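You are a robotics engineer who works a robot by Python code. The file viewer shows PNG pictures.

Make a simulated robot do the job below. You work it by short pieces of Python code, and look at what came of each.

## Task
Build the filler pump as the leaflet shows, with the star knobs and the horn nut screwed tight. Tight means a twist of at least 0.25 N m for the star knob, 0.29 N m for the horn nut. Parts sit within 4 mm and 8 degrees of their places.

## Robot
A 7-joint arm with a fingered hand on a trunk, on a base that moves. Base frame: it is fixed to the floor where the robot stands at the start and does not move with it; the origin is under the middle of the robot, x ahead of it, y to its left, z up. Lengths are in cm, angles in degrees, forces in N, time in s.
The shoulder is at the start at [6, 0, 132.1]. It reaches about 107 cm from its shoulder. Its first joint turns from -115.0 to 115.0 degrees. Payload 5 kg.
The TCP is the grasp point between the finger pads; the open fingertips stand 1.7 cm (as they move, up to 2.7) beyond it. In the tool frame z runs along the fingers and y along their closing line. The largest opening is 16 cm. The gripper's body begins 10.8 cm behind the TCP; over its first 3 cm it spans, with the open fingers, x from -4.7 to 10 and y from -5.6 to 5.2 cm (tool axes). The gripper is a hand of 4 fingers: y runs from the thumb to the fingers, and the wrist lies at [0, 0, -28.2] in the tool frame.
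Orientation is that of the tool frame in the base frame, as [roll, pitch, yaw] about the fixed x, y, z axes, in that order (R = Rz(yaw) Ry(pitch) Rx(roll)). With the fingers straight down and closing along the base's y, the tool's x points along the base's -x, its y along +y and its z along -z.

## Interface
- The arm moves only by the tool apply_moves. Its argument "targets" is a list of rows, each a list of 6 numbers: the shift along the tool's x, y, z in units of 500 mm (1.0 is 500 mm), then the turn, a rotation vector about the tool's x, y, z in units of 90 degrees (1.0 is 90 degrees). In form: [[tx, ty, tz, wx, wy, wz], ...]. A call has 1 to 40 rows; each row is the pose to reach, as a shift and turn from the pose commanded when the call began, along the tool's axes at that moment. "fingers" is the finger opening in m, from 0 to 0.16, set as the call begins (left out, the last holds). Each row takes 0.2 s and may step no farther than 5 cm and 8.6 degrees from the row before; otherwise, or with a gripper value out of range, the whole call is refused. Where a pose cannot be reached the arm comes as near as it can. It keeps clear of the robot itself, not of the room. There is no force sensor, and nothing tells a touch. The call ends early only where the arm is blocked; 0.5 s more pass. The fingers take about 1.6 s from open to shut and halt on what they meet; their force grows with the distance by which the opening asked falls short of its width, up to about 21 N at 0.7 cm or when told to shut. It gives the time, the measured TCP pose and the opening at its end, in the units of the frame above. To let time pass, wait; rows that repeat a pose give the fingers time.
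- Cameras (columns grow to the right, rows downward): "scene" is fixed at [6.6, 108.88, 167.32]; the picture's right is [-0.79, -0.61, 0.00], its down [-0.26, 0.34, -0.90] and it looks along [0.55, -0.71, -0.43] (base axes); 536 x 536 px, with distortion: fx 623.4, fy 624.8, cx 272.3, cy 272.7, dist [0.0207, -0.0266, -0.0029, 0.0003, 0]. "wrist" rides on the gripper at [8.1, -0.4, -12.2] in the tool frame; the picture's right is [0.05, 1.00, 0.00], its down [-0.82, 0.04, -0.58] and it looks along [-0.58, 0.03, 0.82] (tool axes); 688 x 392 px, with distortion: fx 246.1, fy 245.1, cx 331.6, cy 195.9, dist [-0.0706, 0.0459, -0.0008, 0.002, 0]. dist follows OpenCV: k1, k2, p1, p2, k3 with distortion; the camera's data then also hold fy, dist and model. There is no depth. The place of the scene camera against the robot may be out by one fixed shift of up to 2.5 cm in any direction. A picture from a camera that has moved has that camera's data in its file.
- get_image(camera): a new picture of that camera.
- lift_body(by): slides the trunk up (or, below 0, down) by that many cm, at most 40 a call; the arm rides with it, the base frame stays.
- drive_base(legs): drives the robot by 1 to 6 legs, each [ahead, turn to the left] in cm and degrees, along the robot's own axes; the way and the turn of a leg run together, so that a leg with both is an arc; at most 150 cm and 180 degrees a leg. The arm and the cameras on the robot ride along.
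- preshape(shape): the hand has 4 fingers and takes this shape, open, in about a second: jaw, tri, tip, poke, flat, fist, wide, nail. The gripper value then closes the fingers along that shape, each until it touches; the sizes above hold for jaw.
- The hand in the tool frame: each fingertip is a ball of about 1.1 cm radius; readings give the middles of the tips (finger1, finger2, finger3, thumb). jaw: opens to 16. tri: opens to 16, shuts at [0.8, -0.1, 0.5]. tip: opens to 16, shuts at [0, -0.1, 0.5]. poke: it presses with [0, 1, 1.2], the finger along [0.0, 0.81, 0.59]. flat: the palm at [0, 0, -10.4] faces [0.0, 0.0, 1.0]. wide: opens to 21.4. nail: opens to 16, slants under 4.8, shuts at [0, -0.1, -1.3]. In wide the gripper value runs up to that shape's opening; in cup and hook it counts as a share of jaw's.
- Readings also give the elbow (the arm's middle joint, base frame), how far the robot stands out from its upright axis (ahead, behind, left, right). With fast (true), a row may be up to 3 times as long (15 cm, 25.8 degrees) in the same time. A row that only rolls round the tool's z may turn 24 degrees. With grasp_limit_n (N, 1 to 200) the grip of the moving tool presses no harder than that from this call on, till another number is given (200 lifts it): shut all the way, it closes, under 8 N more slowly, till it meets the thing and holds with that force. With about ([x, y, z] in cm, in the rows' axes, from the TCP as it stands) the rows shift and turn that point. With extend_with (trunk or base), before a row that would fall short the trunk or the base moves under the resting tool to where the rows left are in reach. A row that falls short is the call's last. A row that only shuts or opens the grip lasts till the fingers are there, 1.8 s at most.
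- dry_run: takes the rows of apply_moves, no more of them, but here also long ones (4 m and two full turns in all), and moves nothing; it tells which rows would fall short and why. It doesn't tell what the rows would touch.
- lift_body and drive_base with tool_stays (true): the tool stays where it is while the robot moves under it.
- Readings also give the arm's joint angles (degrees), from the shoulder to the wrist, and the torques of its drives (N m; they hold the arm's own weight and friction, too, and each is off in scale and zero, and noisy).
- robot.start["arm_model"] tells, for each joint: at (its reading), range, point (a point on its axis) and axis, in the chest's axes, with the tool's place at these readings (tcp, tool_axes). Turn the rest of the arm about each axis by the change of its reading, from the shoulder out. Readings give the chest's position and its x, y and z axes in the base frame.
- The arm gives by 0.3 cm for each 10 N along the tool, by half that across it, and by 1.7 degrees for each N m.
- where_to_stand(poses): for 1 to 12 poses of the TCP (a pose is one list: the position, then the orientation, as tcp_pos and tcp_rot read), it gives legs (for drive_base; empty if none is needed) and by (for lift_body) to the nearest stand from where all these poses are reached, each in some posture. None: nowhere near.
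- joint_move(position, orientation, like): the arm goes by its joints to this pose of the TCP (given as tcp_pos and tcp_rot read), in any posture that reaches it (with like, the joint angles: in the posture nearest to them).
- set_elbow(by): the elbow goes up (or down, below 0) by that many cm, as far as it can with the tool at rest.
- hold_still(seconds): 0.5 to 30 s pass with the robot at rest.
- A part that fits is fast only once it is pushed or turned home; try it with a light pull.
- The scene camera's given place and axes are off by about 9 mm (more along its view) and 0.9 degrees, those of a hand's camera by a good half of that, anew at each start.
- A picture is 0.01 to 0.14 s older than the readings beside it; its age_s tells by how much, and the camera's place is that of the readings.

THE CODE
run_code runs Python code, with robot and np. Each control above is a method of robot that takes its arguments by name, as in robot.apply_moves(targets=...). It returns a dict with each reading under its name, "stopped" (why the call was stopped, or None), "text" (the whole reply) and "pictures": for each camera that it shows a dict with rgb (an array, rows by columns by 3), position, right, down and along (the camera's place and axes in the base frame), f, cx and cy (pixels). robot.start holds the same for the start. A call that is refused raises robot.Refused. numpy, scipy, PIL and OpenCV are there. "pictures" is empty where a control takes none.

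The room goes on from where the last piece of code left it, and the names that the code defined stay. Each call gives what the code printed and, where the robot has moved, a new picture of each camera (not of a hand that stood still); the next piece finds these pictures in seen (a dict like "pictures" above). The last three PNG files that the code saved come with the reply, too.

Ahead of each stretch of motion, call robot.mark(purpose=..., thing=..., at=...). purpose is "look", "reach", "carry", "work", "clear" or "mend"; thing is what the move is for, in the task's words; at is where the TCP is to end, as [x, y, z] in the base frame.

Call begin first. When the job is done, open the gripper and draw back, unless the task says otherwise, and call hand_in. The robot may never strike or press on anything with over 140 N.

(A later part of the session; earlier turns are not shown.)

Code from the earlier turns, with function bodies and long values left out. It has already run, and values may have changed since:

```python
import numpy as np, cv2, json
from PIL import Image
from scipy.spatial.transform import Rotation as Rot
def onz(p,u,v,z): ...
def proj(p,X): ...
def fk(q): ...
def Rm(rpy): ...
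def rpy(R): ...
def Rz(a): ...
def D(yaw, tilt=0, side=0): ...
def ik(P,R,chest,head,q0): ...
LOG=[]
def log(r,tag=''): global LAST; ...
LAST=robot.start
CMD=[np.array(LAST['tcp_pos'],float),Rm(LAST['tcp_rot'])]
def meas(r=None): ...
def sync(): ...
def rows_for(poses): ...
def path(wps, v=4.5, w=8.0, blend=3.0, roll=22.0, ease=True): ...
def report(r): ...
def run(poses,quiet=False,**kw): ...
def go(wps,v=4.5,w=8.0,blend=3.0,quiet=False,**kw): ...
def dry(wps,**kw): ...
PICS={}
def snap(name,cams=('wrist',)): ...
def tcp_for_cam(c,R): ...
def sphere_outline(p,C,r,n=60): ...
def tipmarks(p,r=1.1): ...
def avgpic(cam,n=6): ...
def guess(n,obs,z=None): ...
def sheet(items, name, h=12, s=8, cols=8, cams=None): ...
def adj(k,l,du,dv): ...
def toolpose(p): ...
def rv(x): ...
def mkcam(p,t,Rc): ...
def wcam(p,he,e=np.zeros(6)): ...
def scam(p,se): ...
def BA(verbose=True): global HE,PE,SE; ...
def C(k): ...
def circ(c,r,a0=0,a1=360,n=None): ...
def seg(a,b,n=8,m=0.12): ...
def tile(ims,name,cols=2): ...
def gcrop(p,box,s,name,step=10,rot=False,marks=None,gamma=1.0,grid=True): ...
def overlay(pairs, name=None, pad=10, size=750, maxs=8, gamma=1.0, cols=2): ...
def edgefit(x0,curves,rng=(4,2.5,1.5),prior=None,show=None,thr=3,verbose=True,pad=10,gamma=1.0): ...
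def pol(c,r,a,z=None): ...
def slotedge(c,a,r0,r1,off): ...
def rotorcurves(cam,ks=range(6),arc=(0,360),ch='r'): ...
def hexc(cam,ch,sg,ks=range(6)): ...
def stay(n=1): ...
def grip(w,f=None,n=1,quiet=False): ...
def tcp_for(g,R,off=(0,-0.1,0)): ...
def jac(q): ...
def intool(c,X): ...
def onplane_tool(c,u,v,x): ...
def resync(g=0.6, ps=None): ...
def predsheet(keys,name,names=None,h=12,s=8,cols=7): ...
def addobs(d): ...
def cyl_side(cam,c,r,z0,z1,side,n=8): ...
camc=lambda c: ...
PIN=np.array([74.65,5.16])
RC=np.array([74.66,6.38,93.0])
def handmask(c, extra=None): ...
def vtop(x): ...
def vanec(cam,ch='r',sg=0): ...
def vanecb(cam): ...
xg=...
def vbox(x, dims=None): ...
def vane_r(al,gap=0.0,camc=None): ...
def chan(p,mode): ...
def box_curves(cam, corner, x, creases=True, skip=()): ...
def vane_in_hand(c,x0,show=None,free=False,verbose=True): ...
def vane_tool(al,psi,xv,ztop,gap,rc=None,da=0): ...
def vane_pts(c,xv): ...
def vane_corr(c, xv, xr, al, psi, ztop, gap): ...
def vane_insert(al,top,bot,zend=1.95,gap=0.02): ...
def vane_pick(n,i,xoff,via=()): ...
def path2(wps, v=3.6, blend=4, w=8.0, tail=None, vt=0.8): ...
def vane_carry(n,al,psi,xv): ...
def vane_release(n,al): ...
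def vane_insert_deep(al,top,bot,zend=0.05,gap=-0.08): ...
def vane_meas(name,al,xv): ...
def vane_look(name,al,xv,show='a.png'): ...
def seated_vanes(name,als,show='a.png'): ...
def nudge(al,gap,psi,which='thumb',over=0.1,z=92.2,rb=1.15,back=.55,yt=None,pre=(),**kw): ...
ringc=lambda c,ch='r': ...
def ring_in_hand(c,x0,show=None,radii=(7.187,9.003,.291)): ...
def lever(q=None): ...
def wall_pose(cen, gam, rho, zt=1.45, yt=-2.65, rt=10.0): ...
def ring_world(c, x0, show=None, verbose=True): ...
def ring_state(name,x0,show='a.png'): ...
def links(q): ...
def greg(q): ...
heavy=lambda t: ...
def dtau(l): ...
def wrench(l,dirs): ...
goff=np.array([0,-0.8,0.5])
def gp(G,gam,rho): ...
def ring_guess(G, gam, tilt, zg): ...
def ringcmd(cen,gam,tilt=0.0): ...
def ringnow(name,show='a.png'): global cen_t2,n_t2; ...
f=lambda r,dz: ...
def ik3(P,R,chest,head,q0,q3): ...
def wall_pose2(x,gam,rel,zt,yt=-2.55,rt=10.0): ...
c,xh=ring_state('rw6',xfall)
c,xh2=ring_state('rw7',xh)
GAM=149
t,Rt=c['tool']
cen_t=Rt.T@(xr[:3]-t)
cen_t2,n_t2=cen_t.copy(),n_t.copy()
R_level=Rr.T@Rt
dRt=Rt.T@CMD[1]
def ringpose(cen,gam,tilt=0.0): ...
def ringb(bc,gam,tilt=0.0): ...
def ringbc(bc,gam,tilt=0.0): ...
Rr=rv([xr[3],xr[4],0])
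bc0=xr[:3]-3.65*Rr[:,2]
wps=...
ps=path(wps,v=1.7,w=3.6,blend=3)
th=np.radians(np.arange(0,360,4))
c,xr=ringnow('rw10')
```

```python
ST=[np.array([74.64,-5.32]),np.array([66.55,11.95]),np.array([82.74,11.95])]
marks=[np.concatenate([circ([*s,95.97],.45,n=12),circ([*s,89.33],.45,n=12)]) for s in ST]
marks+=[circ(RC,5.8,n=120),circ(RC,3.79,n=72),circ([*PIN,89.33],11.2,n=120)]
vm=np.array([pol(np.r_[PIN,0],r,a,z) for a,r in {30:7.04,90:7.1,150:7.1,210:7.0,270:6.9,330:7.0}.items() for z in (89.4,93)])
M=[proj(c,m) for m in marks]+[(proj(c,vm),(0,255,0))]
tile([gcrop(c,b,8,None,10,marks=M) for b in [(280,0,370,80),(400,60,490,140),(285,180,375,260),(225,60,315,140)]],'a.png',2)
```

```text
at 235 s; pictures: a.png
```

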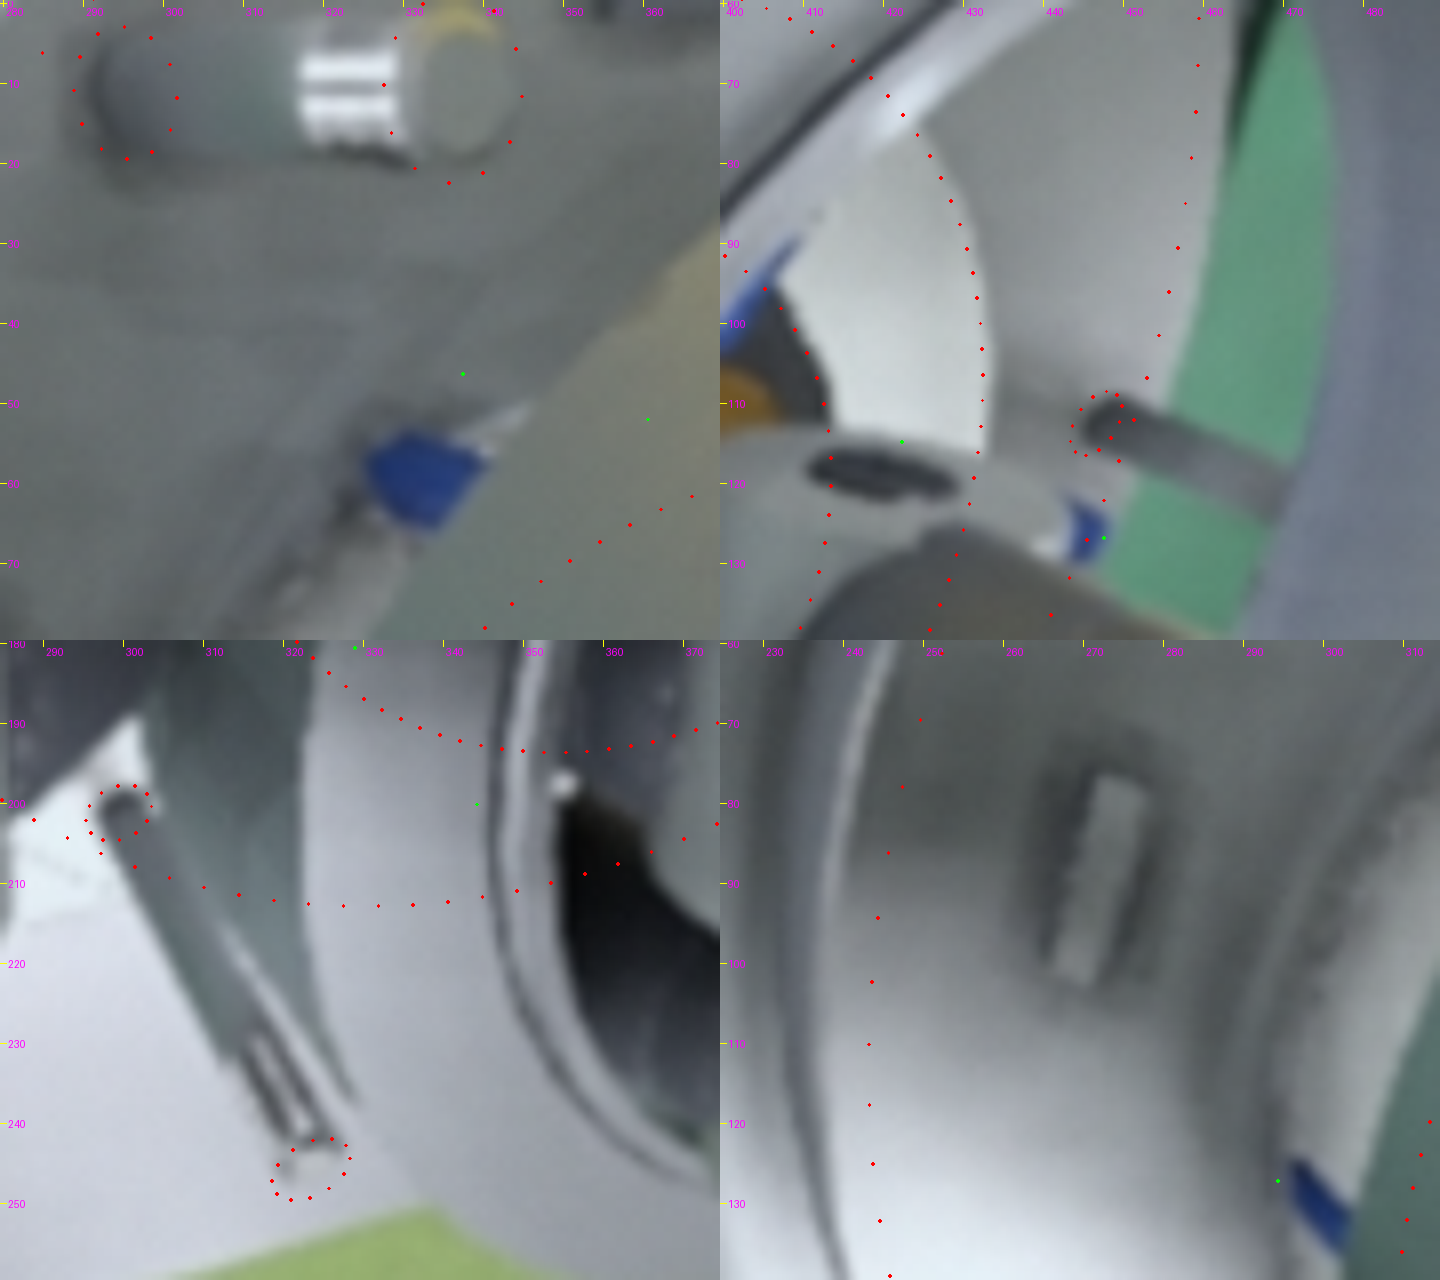

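```python
p0,R0=CMD[0].copy(),CMD[1].copy()
p1=p0+[-0.06,0.03,-3.45]
robot.mark(purpose='carry',thing='ring',at=p1.tolist())
run([(p0+(p1-p0)*np.array([min(1,2*f),min(1,2*f),f]),R0) for f in (0.08,0.24,0.42,0.58,0.72,0.84,0.94,1.0)])
c,xr=ringnow('rw11')
print(dtau(LAST), wrench(LAST,[[0,0,1,0,0,0],[0,0,0,1,0,0]]))
```

```text
t 237.0 tcp [74.66 12.76 94.81] rot [156.2   1.   -0.4] err [ 0.08  0.1  -0.05] [ 0.01 -0.18 -0.01] w 1.98 stop None
   q [-57.  57. -78. 103.  17.  71.  42.] tq [  0.2  -25.41 -15.42  -9.75  -2.28  -1.55  -0.01] chest [15.75, 19.6, 110.19]
fit [74.589, 4.894, 95.656, 5.037, -0.365] n [23, 30] med 0.09
  ring [74.59  4.89 95.66  5.04 -0.36] cen_t [0.01 7.54 2.34] n_t [-0.02  0.48 -0.88] rel 28.8
   [3.05, 1.83, 0.68] 6.53 2.29
   [-0.03, 1.08, 0.74] 6.43 1.94
   [-2.94, 2.03, 0.63] 6.38 2.56
   [0.0, -2.73, 0.38] 9.94 0.42
[-0.35 -1.34 -4.24 -1.5  -1.39 -0.92 -0.08] (array([ 8.65, -0.69]), array([1.06, 0.22]))
at 237 s; pictures: scene, wrist, a.png
```

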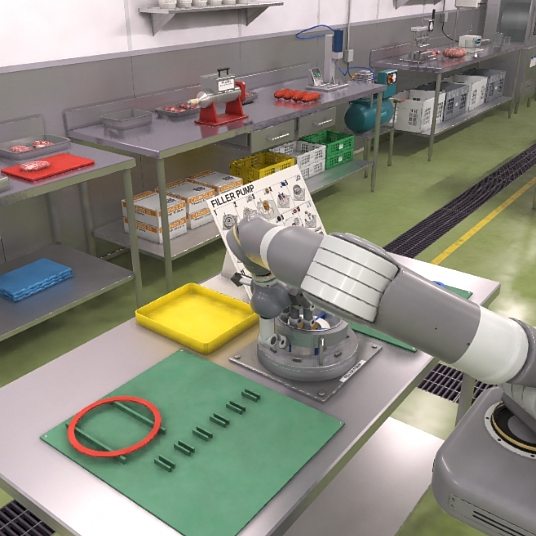

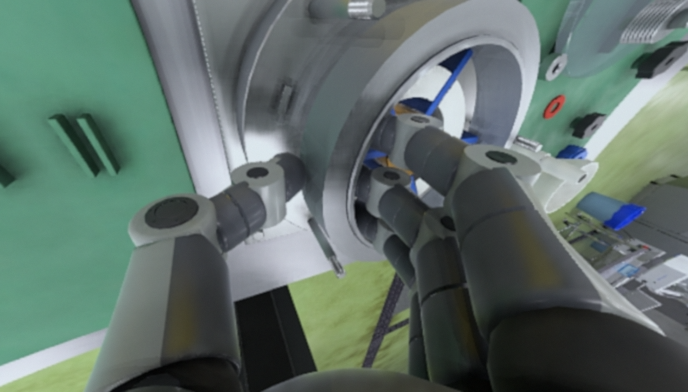

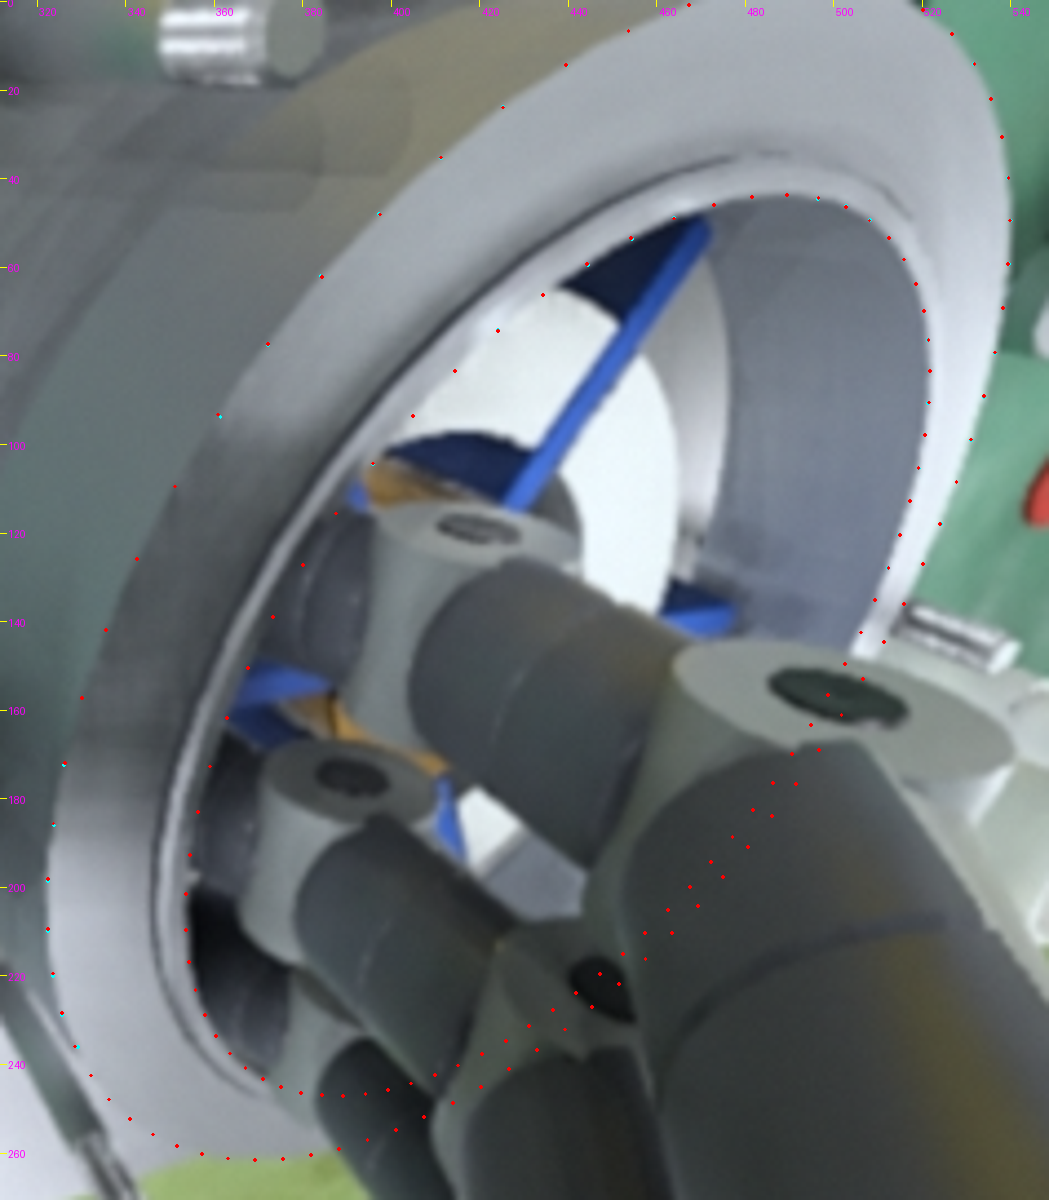

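```python
t,Rt=c['tool'];Rr=rv([xr[3],xr[4],0]);piv=xr[:3]+Rr@np.array([0,7.19,-3.65]);print(piv)
p0,R0=CMD[0].copy(),CMD[1].copy()
def unroll(f):
    Rx=rv([5.2*f,0,0]);return piv+np.array([0,0.02,-0.38])*min(1,f*1.6)+Rx@(p0-piv),Rx@R0
robot.mark(purpose='carry',thing='ring',at=unroll(1)[0].tolist())
run([unroll(f) for f in (.12,.35,.6,.82,1)])
c,xr=ringnow('rw12')
print(dtau(LAST), wrench(LAST,[[0,0,1,0,0,0],[0,0,0,1,0,0]]))
```

```text
[74.61 12.38 92.65]
t 238.2 tcp [74.63 12.49 94.58] rot [161.1   1.1  -0.2] err [0.05 0.01 0.08] [-0.29 -0.11  0.09] w 2.02 stop None
   q [-54.  54. -76. 103.  18.  71.  39.] tq [ -0.06 -24.21 -12.89  -9.65  -1.48  -1.14   0.  ] chest [15.74, 19.6, 110.19]
fit [74.56, 4.633, 94.789, 9.834, -0.135] n [23, 31] med 0.09
  ring [74.56  4.63 94.79  9.83 -0.14] cen_t [-0.01  7.53  2.33] n_t [-0.02  0.48 -0.88] rel 28.7
   [3.05, 1.83, 0.68] 6.54 2.3
   [-0.03, 1.08, 0.74] 6.43 1.95
   [-2.99, 2.06, 0.58] 6.39 2.62
   [0.0, -2.73, 0.38] 9.94 0.43
[-0.61 -0.93 -2.3  -1.1  -0.68 -0.6  -0.05] (array([ 5.14, -0.43]), array([1.06, 0.21]))
at 238 s; pictures: scene, wrist, a.png
```

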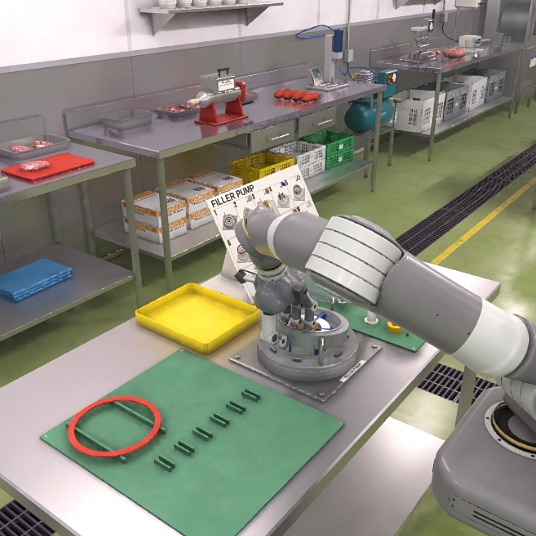

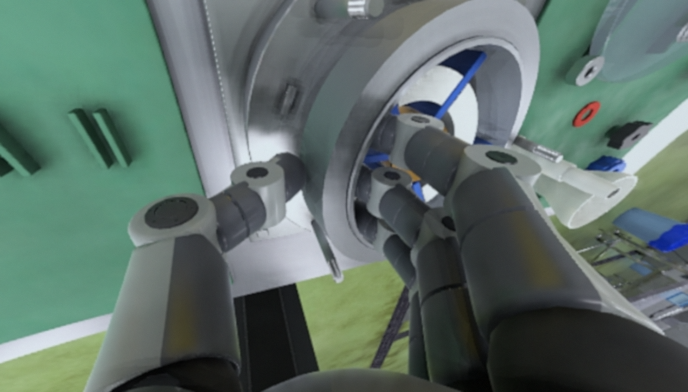

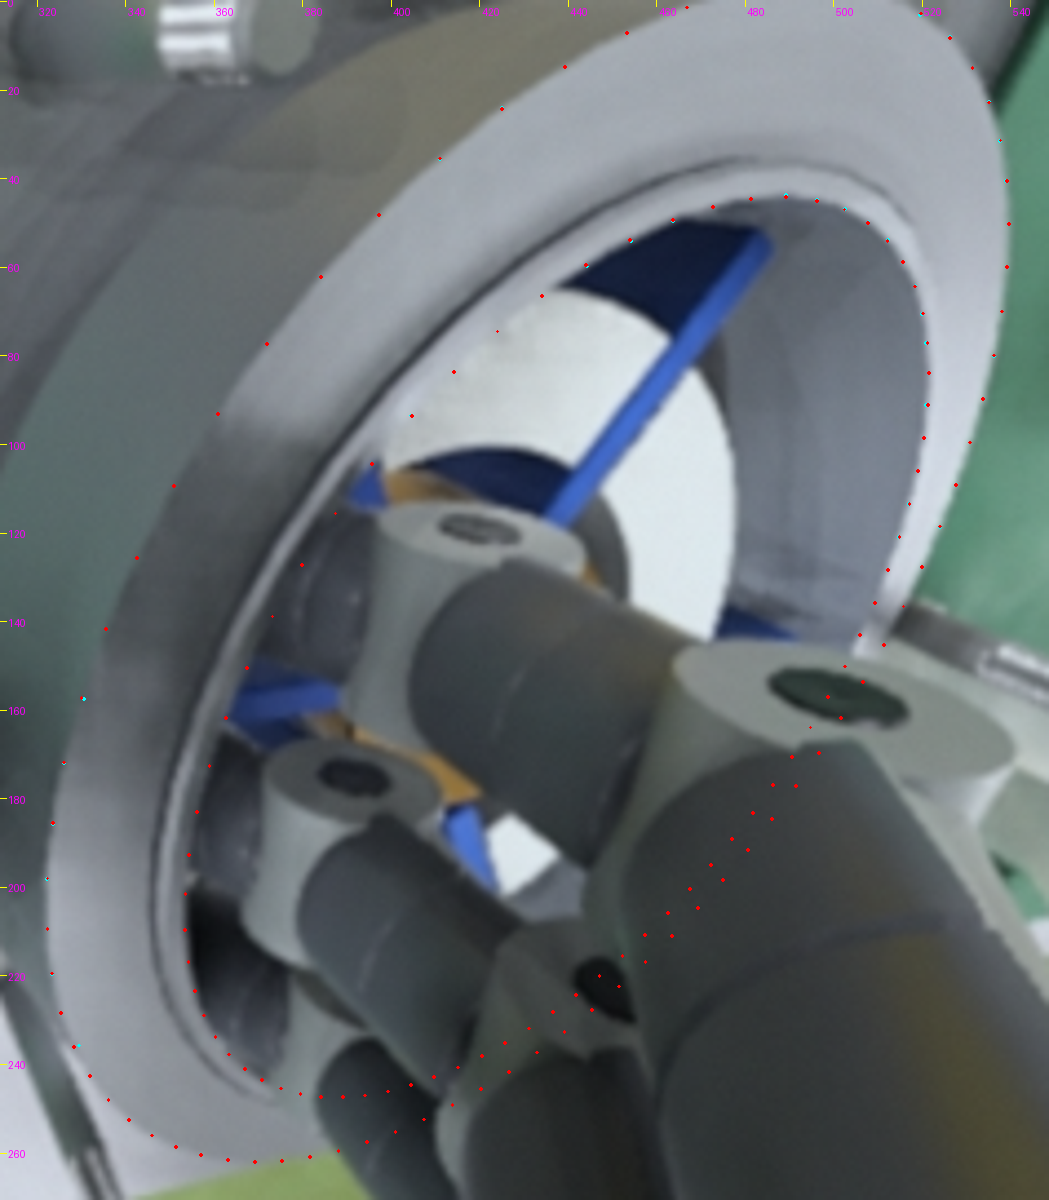

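```python
p0,R0=CMD[0].copy(),CMD[1].copy()
robot.mark(purpose='clear',thing='ring',at=(p0+[0,0.5,4]).tolist())
run([(p0,R0),(p0+[0,0,.05],R0),(p0+[0,0,.2],R0),(p0+[0,0,.8],R0),(p0+[0,.2,2.2],R0),(p0+[0,.5,4],R0)],fingers=0.036)
c,xr=ring_state('rw13',[74.64,5.2,93.0,0,0])
Image.fromarray(PICS['rw13']['rgb']).resize((1376,784),Image.BICUBIC).save('/tmp/b.png')
```

```text
t 240.7 tcp [74.53 13.11 98.59] rot [161.4   1.   -0.2] err [-0.05  0.13  0.09] [ 0.01 -0.21  0.08] w 3.64 stop None
   q [-56.  52. -79. 101.  14.  76.  38.] tq [  0.9  -22.42 -10.74  -9.06  -1.01  -0.46  -0.03] chest [15.71, 19.63, 110.18]
fit [74.761, 5.183, 93.025, -0.036, -0.164] n [48, 33] med 0.11
  ring centre [74.76  5.18 93.03] tilt [-0.04 -0.16]
   [2.91, 2.82, 0.65] 5.64 9.34
   [-0.03, 3.0, 0.55] 4.84 9.55
   [-3.03, 2.86, 0.65] 5.92 9.46
   [0.04, -3.07, 0.41] 10.63 7.75
at 241 s; pictures: scene, wrist, a.png, b.png
```

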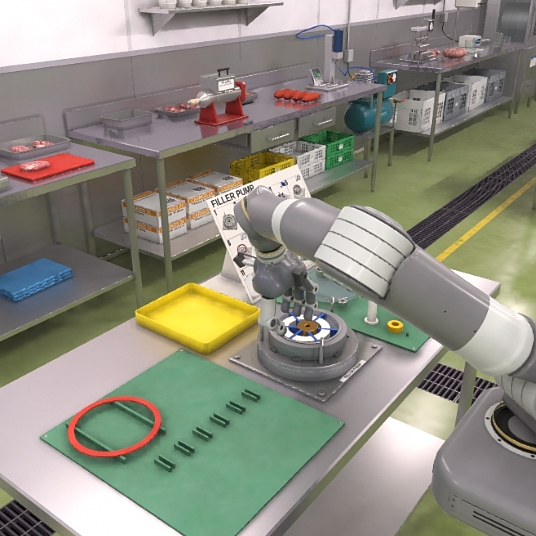

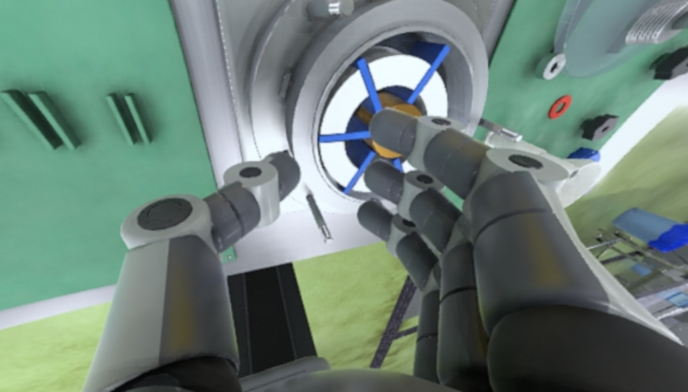

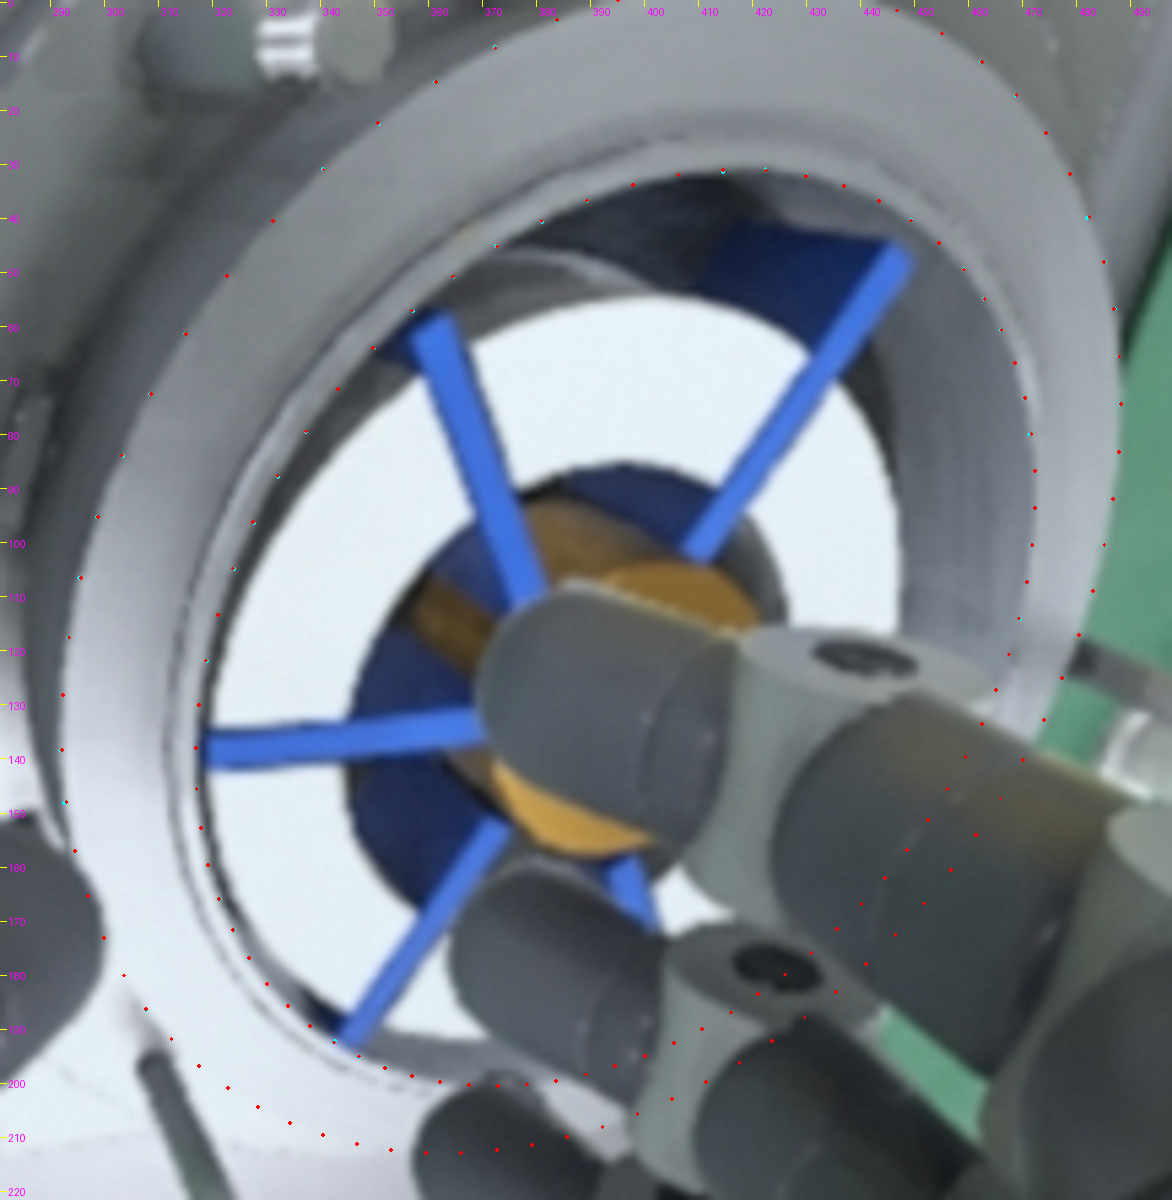

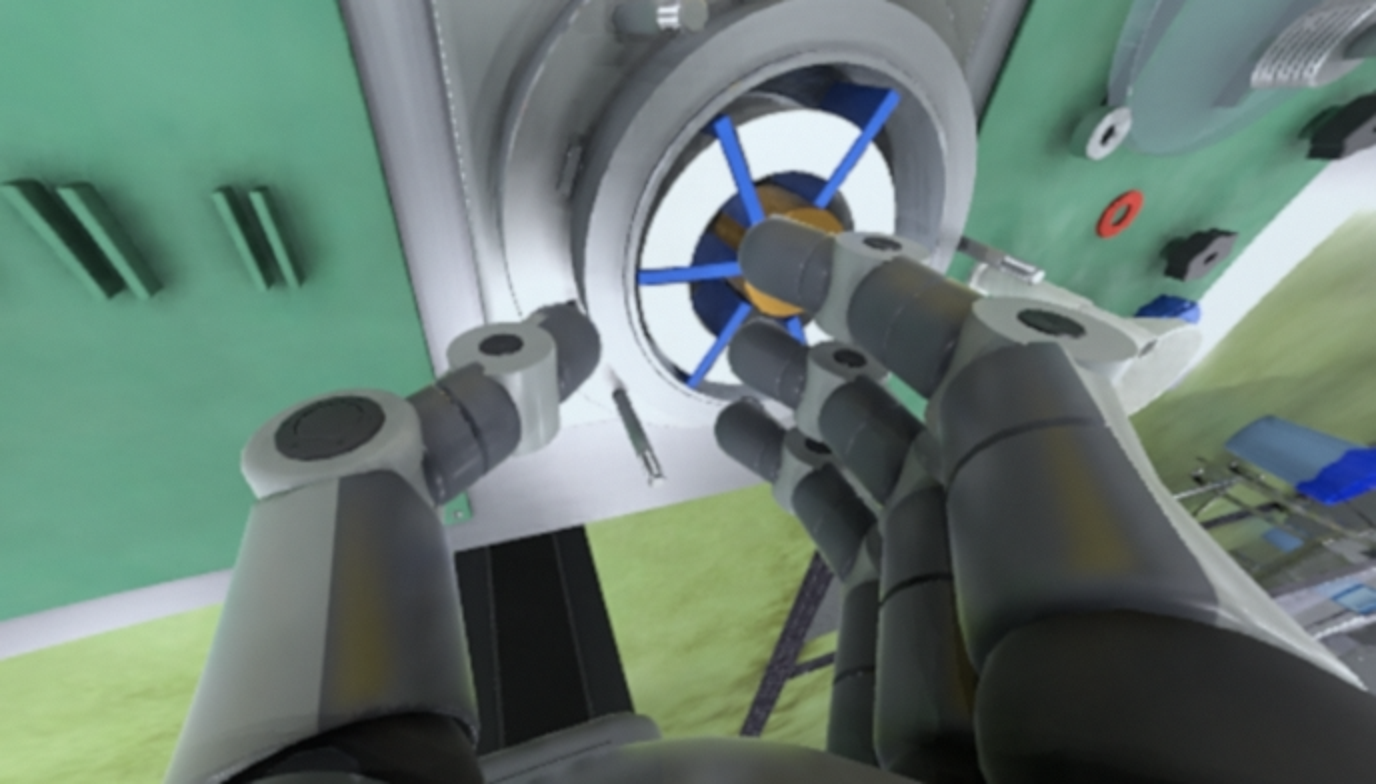

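```python
RING=xr.copy()
for l in LOG:
    if l.get('shape')=='wide': print(l['time'],l['gripper_width'],l['fingertips'],np.round(l['tcp_pos'],1),np.round(l['tcp_rot'],0))
print(xg)
# lip's outer edge (dark line) from several pictures
for k,x in (('rw7',xh2),('rw6',xh),('rw2',[89.459,31.228,89.166,-0.086,0.065])):
    cc=handmask(C(k));Rf=rv([x[3],x[4],0])
    ang=np.arange(0,360,5);rr=np.arange(6.9,7.9,.02)
    im=cc['rgb'][...,0].astype(float)
    print(k,'camera',cc['position'] if 'position' in cc else cc.keys())
gcrop(PICS['rw7'],(440,20,600,110),8,'a.png',10,marks=[proj(C('rw7'),circ([0,0,-dz],r,n=90)@rv([xh2[3],xh2[4],0]).T+xh2[:3]) for r,dz in ((7.187,0),(7.45,0))]+[(proj(C('rw7'),circ([0,0,-.29],7.45,n=90)@rv([xh2[3],xh2[4],0]).T+xh2[:3]),(0,255,0))])
```

```text
176.6 17.25 [[2.97, 11.96, -1.15], [0.02, 11.37, -0.84], [-2.96, 11.84, -1.03], [0.02, -11.46, -1.06]] [89.2 31.2 96.4] [-180.   -0.   80.]
178.6 19.91 [[3.03, 11.04, -0.67], [0.0, 11.19, -0.76], [-2.98, 11.08, -0.71], [-0.06, -11.36, -1.0]] [89.4 31.1 88. ] [180.   0.  80.]
179.1 19.91 [[3.03, 11.04, -0.67], [0.0, 11.19, -0.76], [-2.98, 11.08, -0.71], [-0.06, -11.36, -1.0]] [89.4 31.2 87.8] [180.   0.  80.]
180.3 18.06 [[2.95, 9.68, 0.24], [0.0, 10.11, 0.05], [-2.96, 9.68, 0.2], [-0.03, -10.07, -0.08]] [89.2 31.2 88.1] [-180.   -0.   80.]
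181.8 15.92 [[2.97, 8.98, 0.57], [0.06, 9.04, 0.64], [-3.09, 9.03, 0.6], [-0.05, -9.19, 0.57]] [89.3 31.3 91.5] [180.  -0.  80.]
183.7 19.77 [[3.01, 11.13, -0.73], [-0.03, 10.96, -0.69], [-2.92, 11.12, -0.76], [0.06, -11.34, -1.0]] [89.5 31.2 87.7] [180.   0.  80.]
186.0 17.83 [[2.96, 9.68, 0.39], [-0.01, 10.12, 0.0], [-2.97, 9.64, 0.3], [0.02, -10.14, -0.11]] [89.4 31.3 87.8] [180.  -0.  80.]
187.5 17.62 [[3.05, 9.51, 0.31], [0.01, 9.94, 0.04], [-3.06, 9.53, 0.35], [0.02, -10.04, 0.04]] [89.5 31.3 88.4] [180.  -0.  80.]
188.4 17.47 [[3.05, 9.51, 0.31], [-0.05, 9.89, 0.18], [-3.01, 9.4, 0.38], [0.0, -9.93, 0.01]] [89.5 31.3 88.9] [180.  -0.  80.]
189.6 19.83 [[3.05, 10.92, -0.63], [0.07, 10.76, -0.63], [-2.95, 10.91, -0.54], [-0.01, -11.11, -0.75]] [89.3 31.3 88.9] [180.  -0.  80.]
190.9 19.79 [[3.05, 10.92, -0.63], [0.07, 10.76, -0.63], [-3.0, 10.95, -0.62], [-0.01, -11.11, -0.75]] [89.5 31.2 94.6] [180.  -0.  80.]
[89.29 50.23 86.97  8.88  7.52]
rw7 camera [ 75.74  37.31 100.3 ]
rw6 camera [ 75.84  37.4  104.81]
rw2 camera [87.56 43.74 99.83]
at 241 s; pictures: a.png
```

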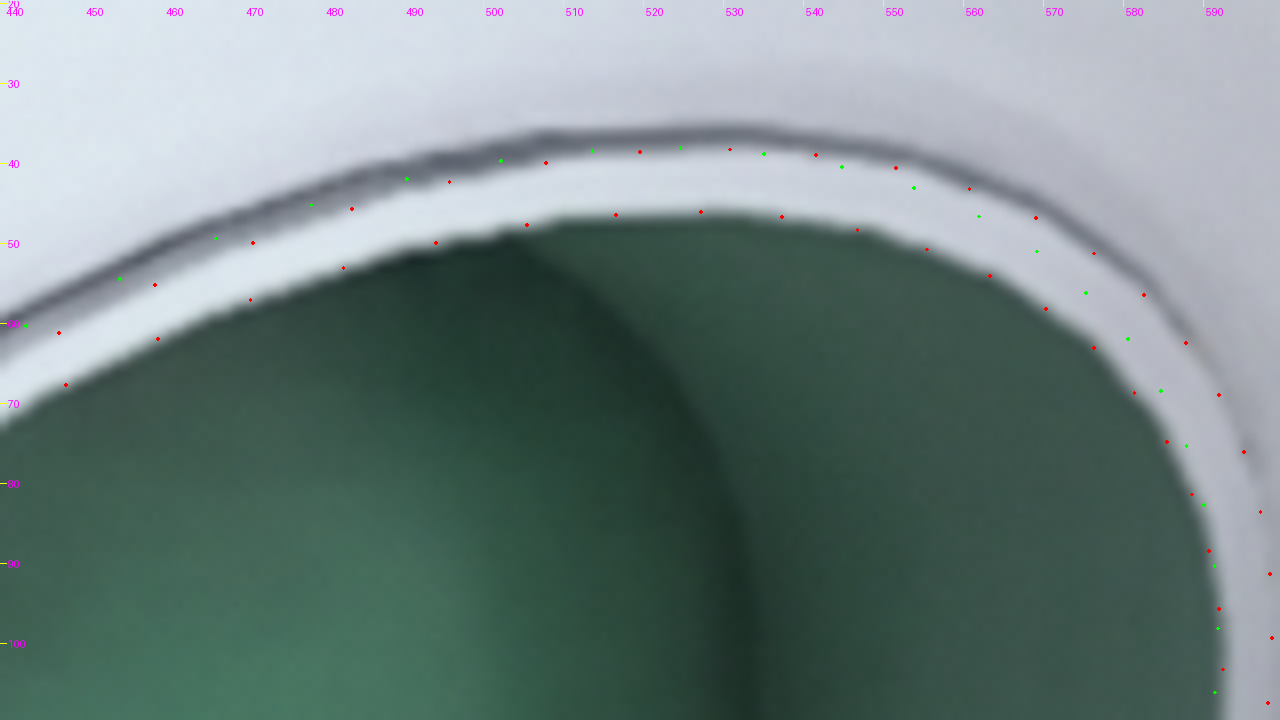

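```python
robot.mark(purpose='reach',thing='gasket',at=[89.29,50.23,91.5])
r=log(robot.preshape(shape='wide'));print(r['fingertips'],r['gripper_width'])
go([(np.array([77,20,101]),D(15,0,0)),(np.array([88,47.5,96]),D(85)),(np.array([89.29,50.23,91.5]),D(90))],v=4.2,w=8,blend=4,fingers=0.196)
snap('g1',('wrist','scene'));c=handmask(C('g1'))
gcv=lambda c:[(c,lambda x:circ(x[:3],x[3]),'rg',-1),(c,lambda x:circ(x[:3],x[4]),'rg',1)]
xg1=edgefit(xg,gcv(c),prior=[1,1,.05,.3,.3],rng=(6,3,1.5),show='a.png');print(LAST['fingertips'])
```

```text
[[2.99, 10.92, -0.59], [-0.04, 11.07, -0.59], [-3.04, 11.45, -0.86], [-0.06, -11.4, -0.98]] 17.08
t 245.1 tcp [89.27 50.41 91.48] rot [-179.9    0.3   90.3] err [-0.02  0.18 -0.02] [-0.3  0.1  0.3] w 19.67 stop None
   q [-39.  64. -38.  46.   6.  94. -17.] tq [  0.1  -37.51  -5.14 -11.64  -0.35  -0.1    0.03] chest [15.73, 19.63, 110.21]
fit [89.148, 50.282, 86.975, 8.844, 7.596] n [66, 72] med 0.35
[[3.04, 10.75, -0.5], [0.05, 10.79, -0.56], [-2.96, 10.8, -0.64], [0.01, -11.02, -0.78]]
at 245 s; pictures: scene, wrist, a.png
```

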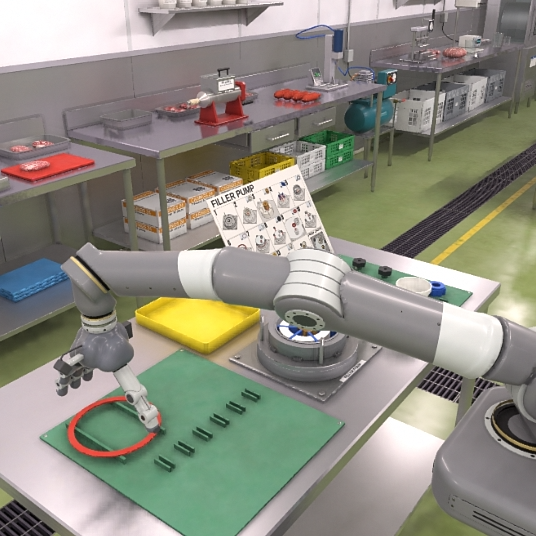

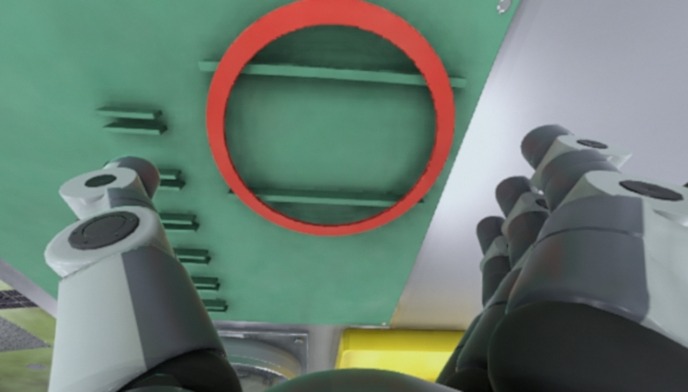

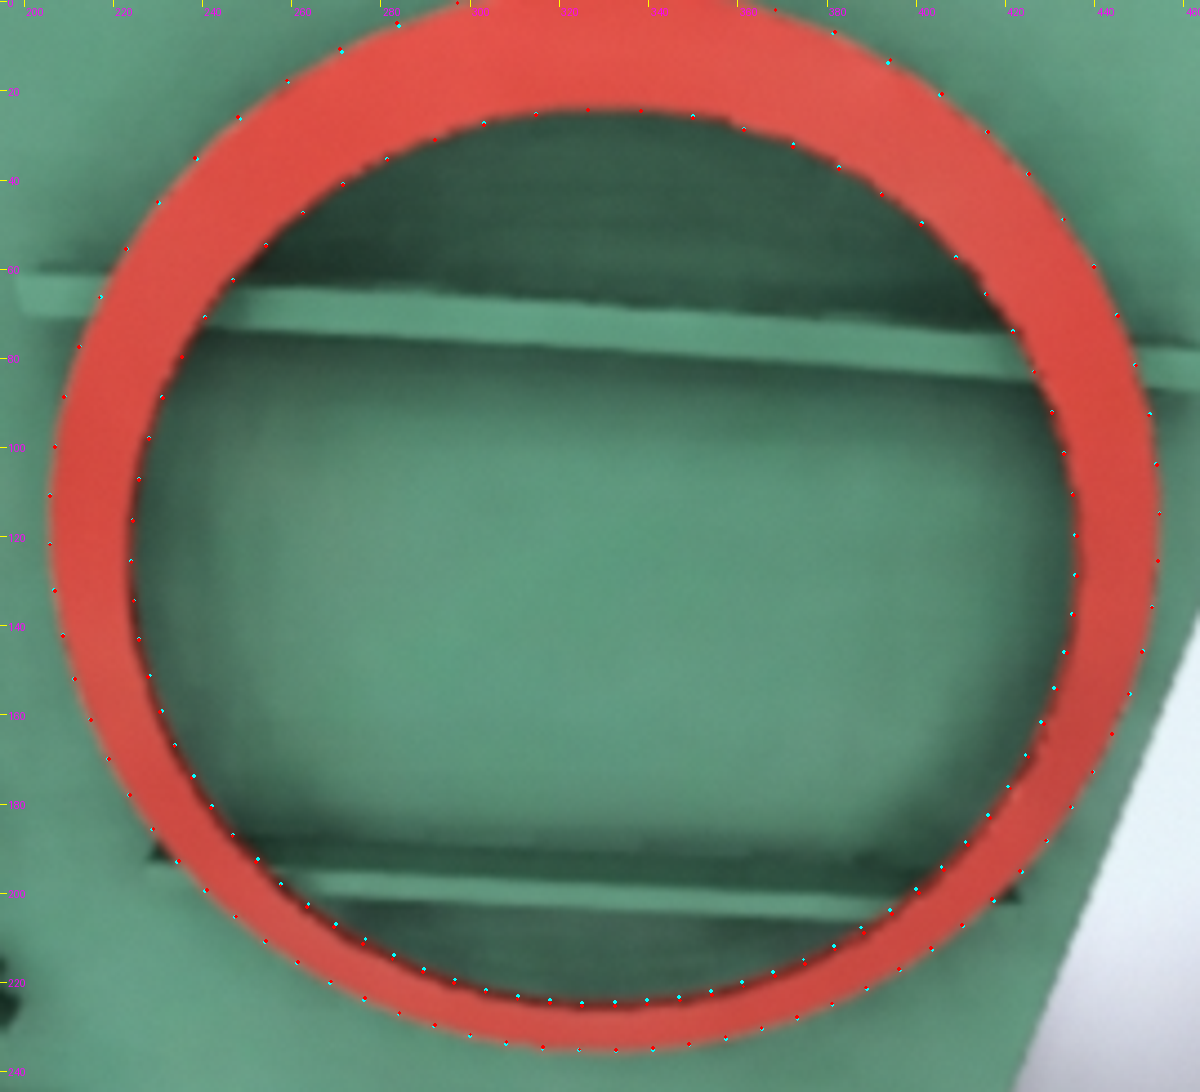

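```python
cs=C('h0_s');ch0=handmask(C('h0'));c3=handmask(C('rw3'))
cv=[]
for cam in (c,ch0,c3,cs):
    cv+=[(cam,lambda x:circ(x[:3],x[3]),'r',-1),(cam,lambda x:circ(x[:3],x[4]),'r',1)]
xg2=edgefit(xg1,cv,prior=[1,1,1,1,1],rng=(3,1.5),show='a.png')
xg3=edgefit(xg2,cv[:2],prior=[1,1,.01,1,1],rng=(3,1.5))
for uv in [(199,66),(465,83),(229,195),(423,204)]: print(onz(c,*uv,86.65))
for uv in [(162,113),(165,129),(183,172),(183,184)]: print(onz(c,*uv,86.45))
```

```text
code17:57: RuntimeWarning: invalid value encountered in cast
  if 'mask' in cam: ok&=~cam['mask'][np.clip(uv[:,1].astype(int),0,H-1),np.clip(uv[:,0].astype(int),0,W-1)]
fit [89.153, 50.287, 87.126, 8.802, 7.604] n [67, 67, 21, 18, 15, 9, 68, 72] med 0.24
fit [89.143, 50.297, 87.126, 8.794, 7.596] n [67, 70] med 0.15
[80.65 55.26 86.65]
[97.6  55.29 86.65]
[80.81 45.35 86.65]
[97.59 45.36 86.65]
[77.2  52.09 86.45]
[77.03 50.92 86.45]
[77.32 47.31 86.45]
[76.98 46.12 86.45]
at 245 s; pictures: a.png
```

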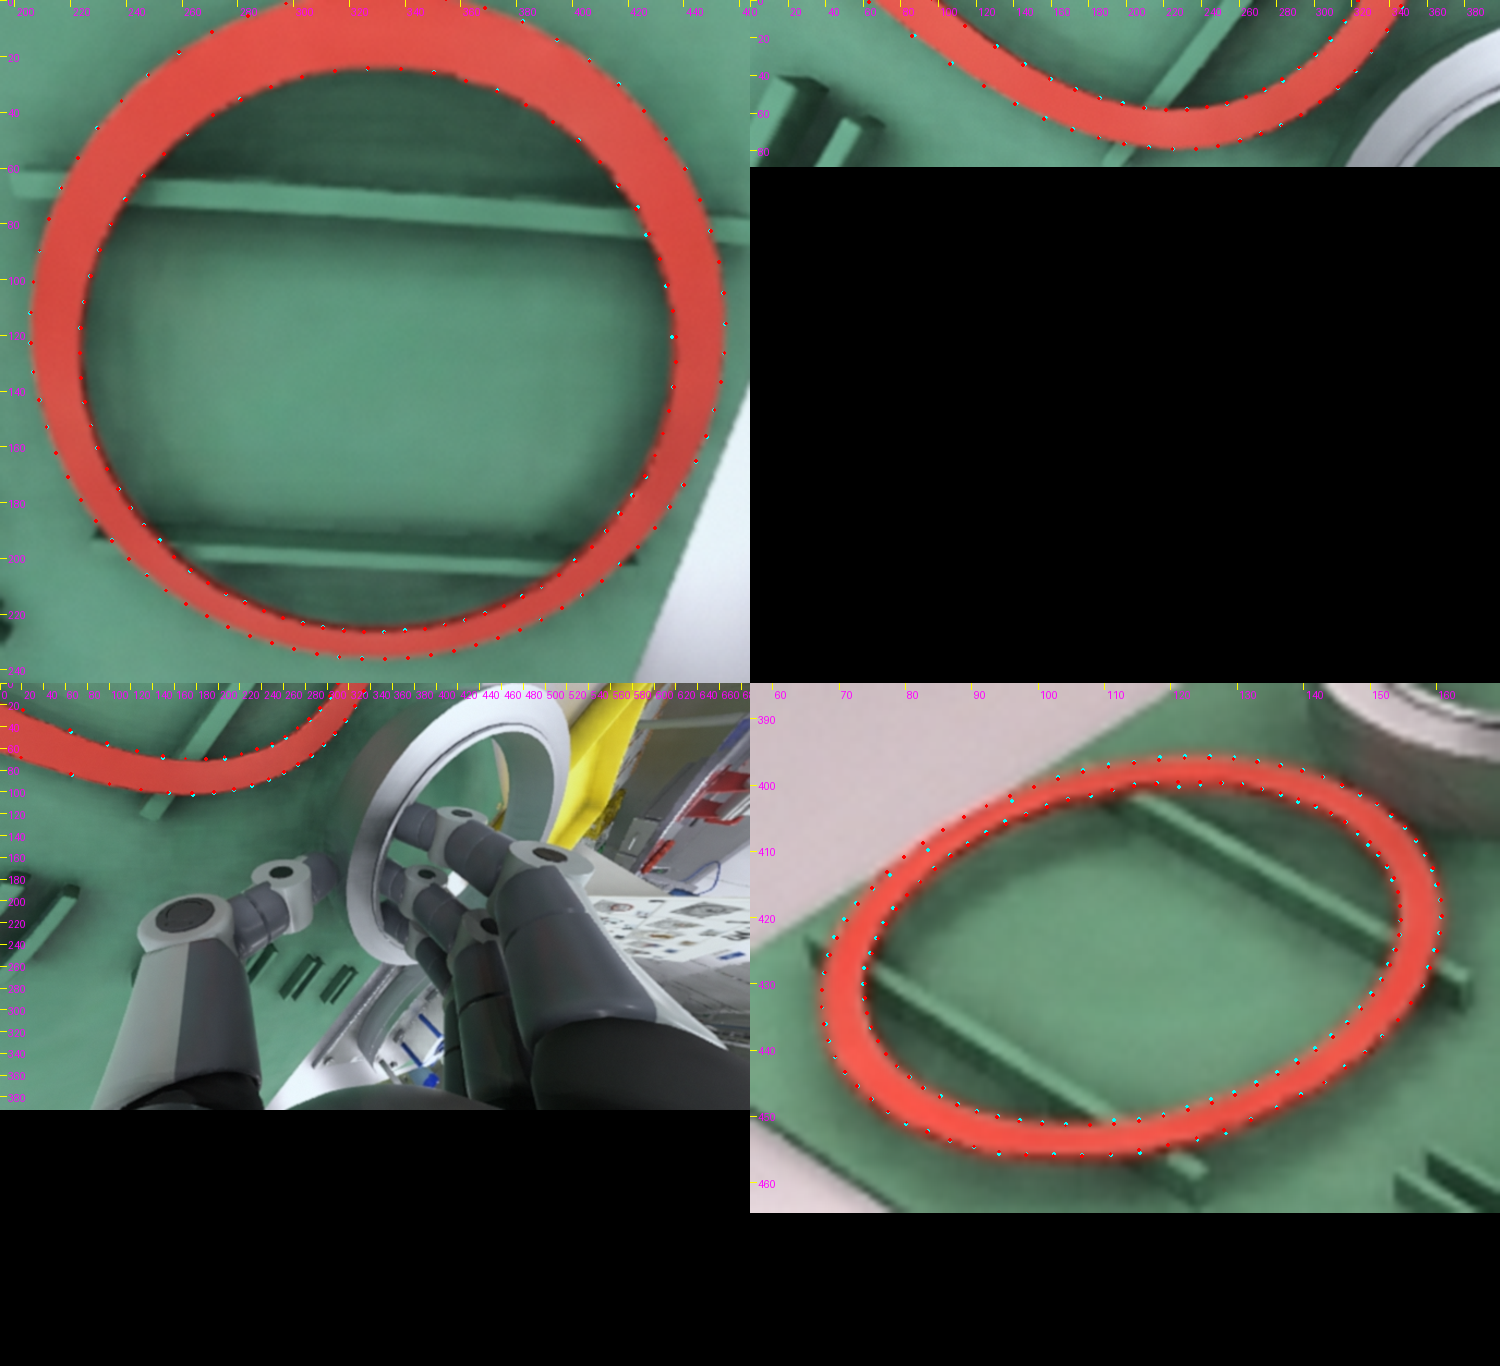

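```python
t,Rt=c['tool'];print(t,CMD[0])
P=np.array([89.17,50.29,87.1])-0.7*(t-CMD[0])*[1,1,0]
robot.mark(purpose='reach',thing='gasket',at=P.tolist())
run(path2([(P+[0,0,1.4],D(90)),(P,D(90))],v=1.8,blend=1.5,vt=0.5))
grip(16.4,8,n=2)
snap('g2',('wrist','scene'));c=handmask(C('g2'));t,Rt=c['tool']
gcv2=lambda c:[(c,lambda x,r=r:circ([0,0,0],r)@rv([x[3],x[4],0]).T+x[:3],'r',s) for r,s in ((8.798,-1),(7.6,1))]
xg4=edgefit([*xg3[:3],0,0],gcv2(c),prior=[1,1,1,5,5],rng=(6,3,1.5),show='a.png');print(t,Rt.T@(xg4[:3]-t))
```

```text
[89.24 50.35 91.45] [89.29 50.23 91.5 ]
t 246.7 tcp [89.34 50.24 87.22] rot [179.7   0.2  90. ] err [0.14 0.04 0.12] [-0.2 -0.3  0. ] w 19.67 stop None
   q [-40.  66. -39.  48.  10.  88. -16.] tq [  0.51 -37.67  -5.26 -11.03  -0.28  -0.23   0.01] chest [15.73, 19.61, 109.97]
t 248.2 tcp [89.33 50.23 87.17] rot [179.7   0.2  90. ] err [0.13 0.03 0.07] [-0.2 -0.3  0. ] w 16.79 stop None
   q [-40.  66. -39.  48.  10.  88. -16.] tq [  0.31 -36.46  -5.62 -10.64  -0.37  -0.45   0.04] chest [15.7, 19.62, 109.97]
   tips [[3.0, 9.37, 0.5], [-0.02, 9.67, 0.3], [-3.03, 9.33, 0.47], [0.01, -9.77, 0.1]]
fit [89.323, 50.287, 87.071, -0.282, -0.03] n [51, 63] med 0.22
[89.26 50.23 87.17] [0.06 0.07 0.1 ]
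at 248 s; pictures: scene, wrist, a.png
```

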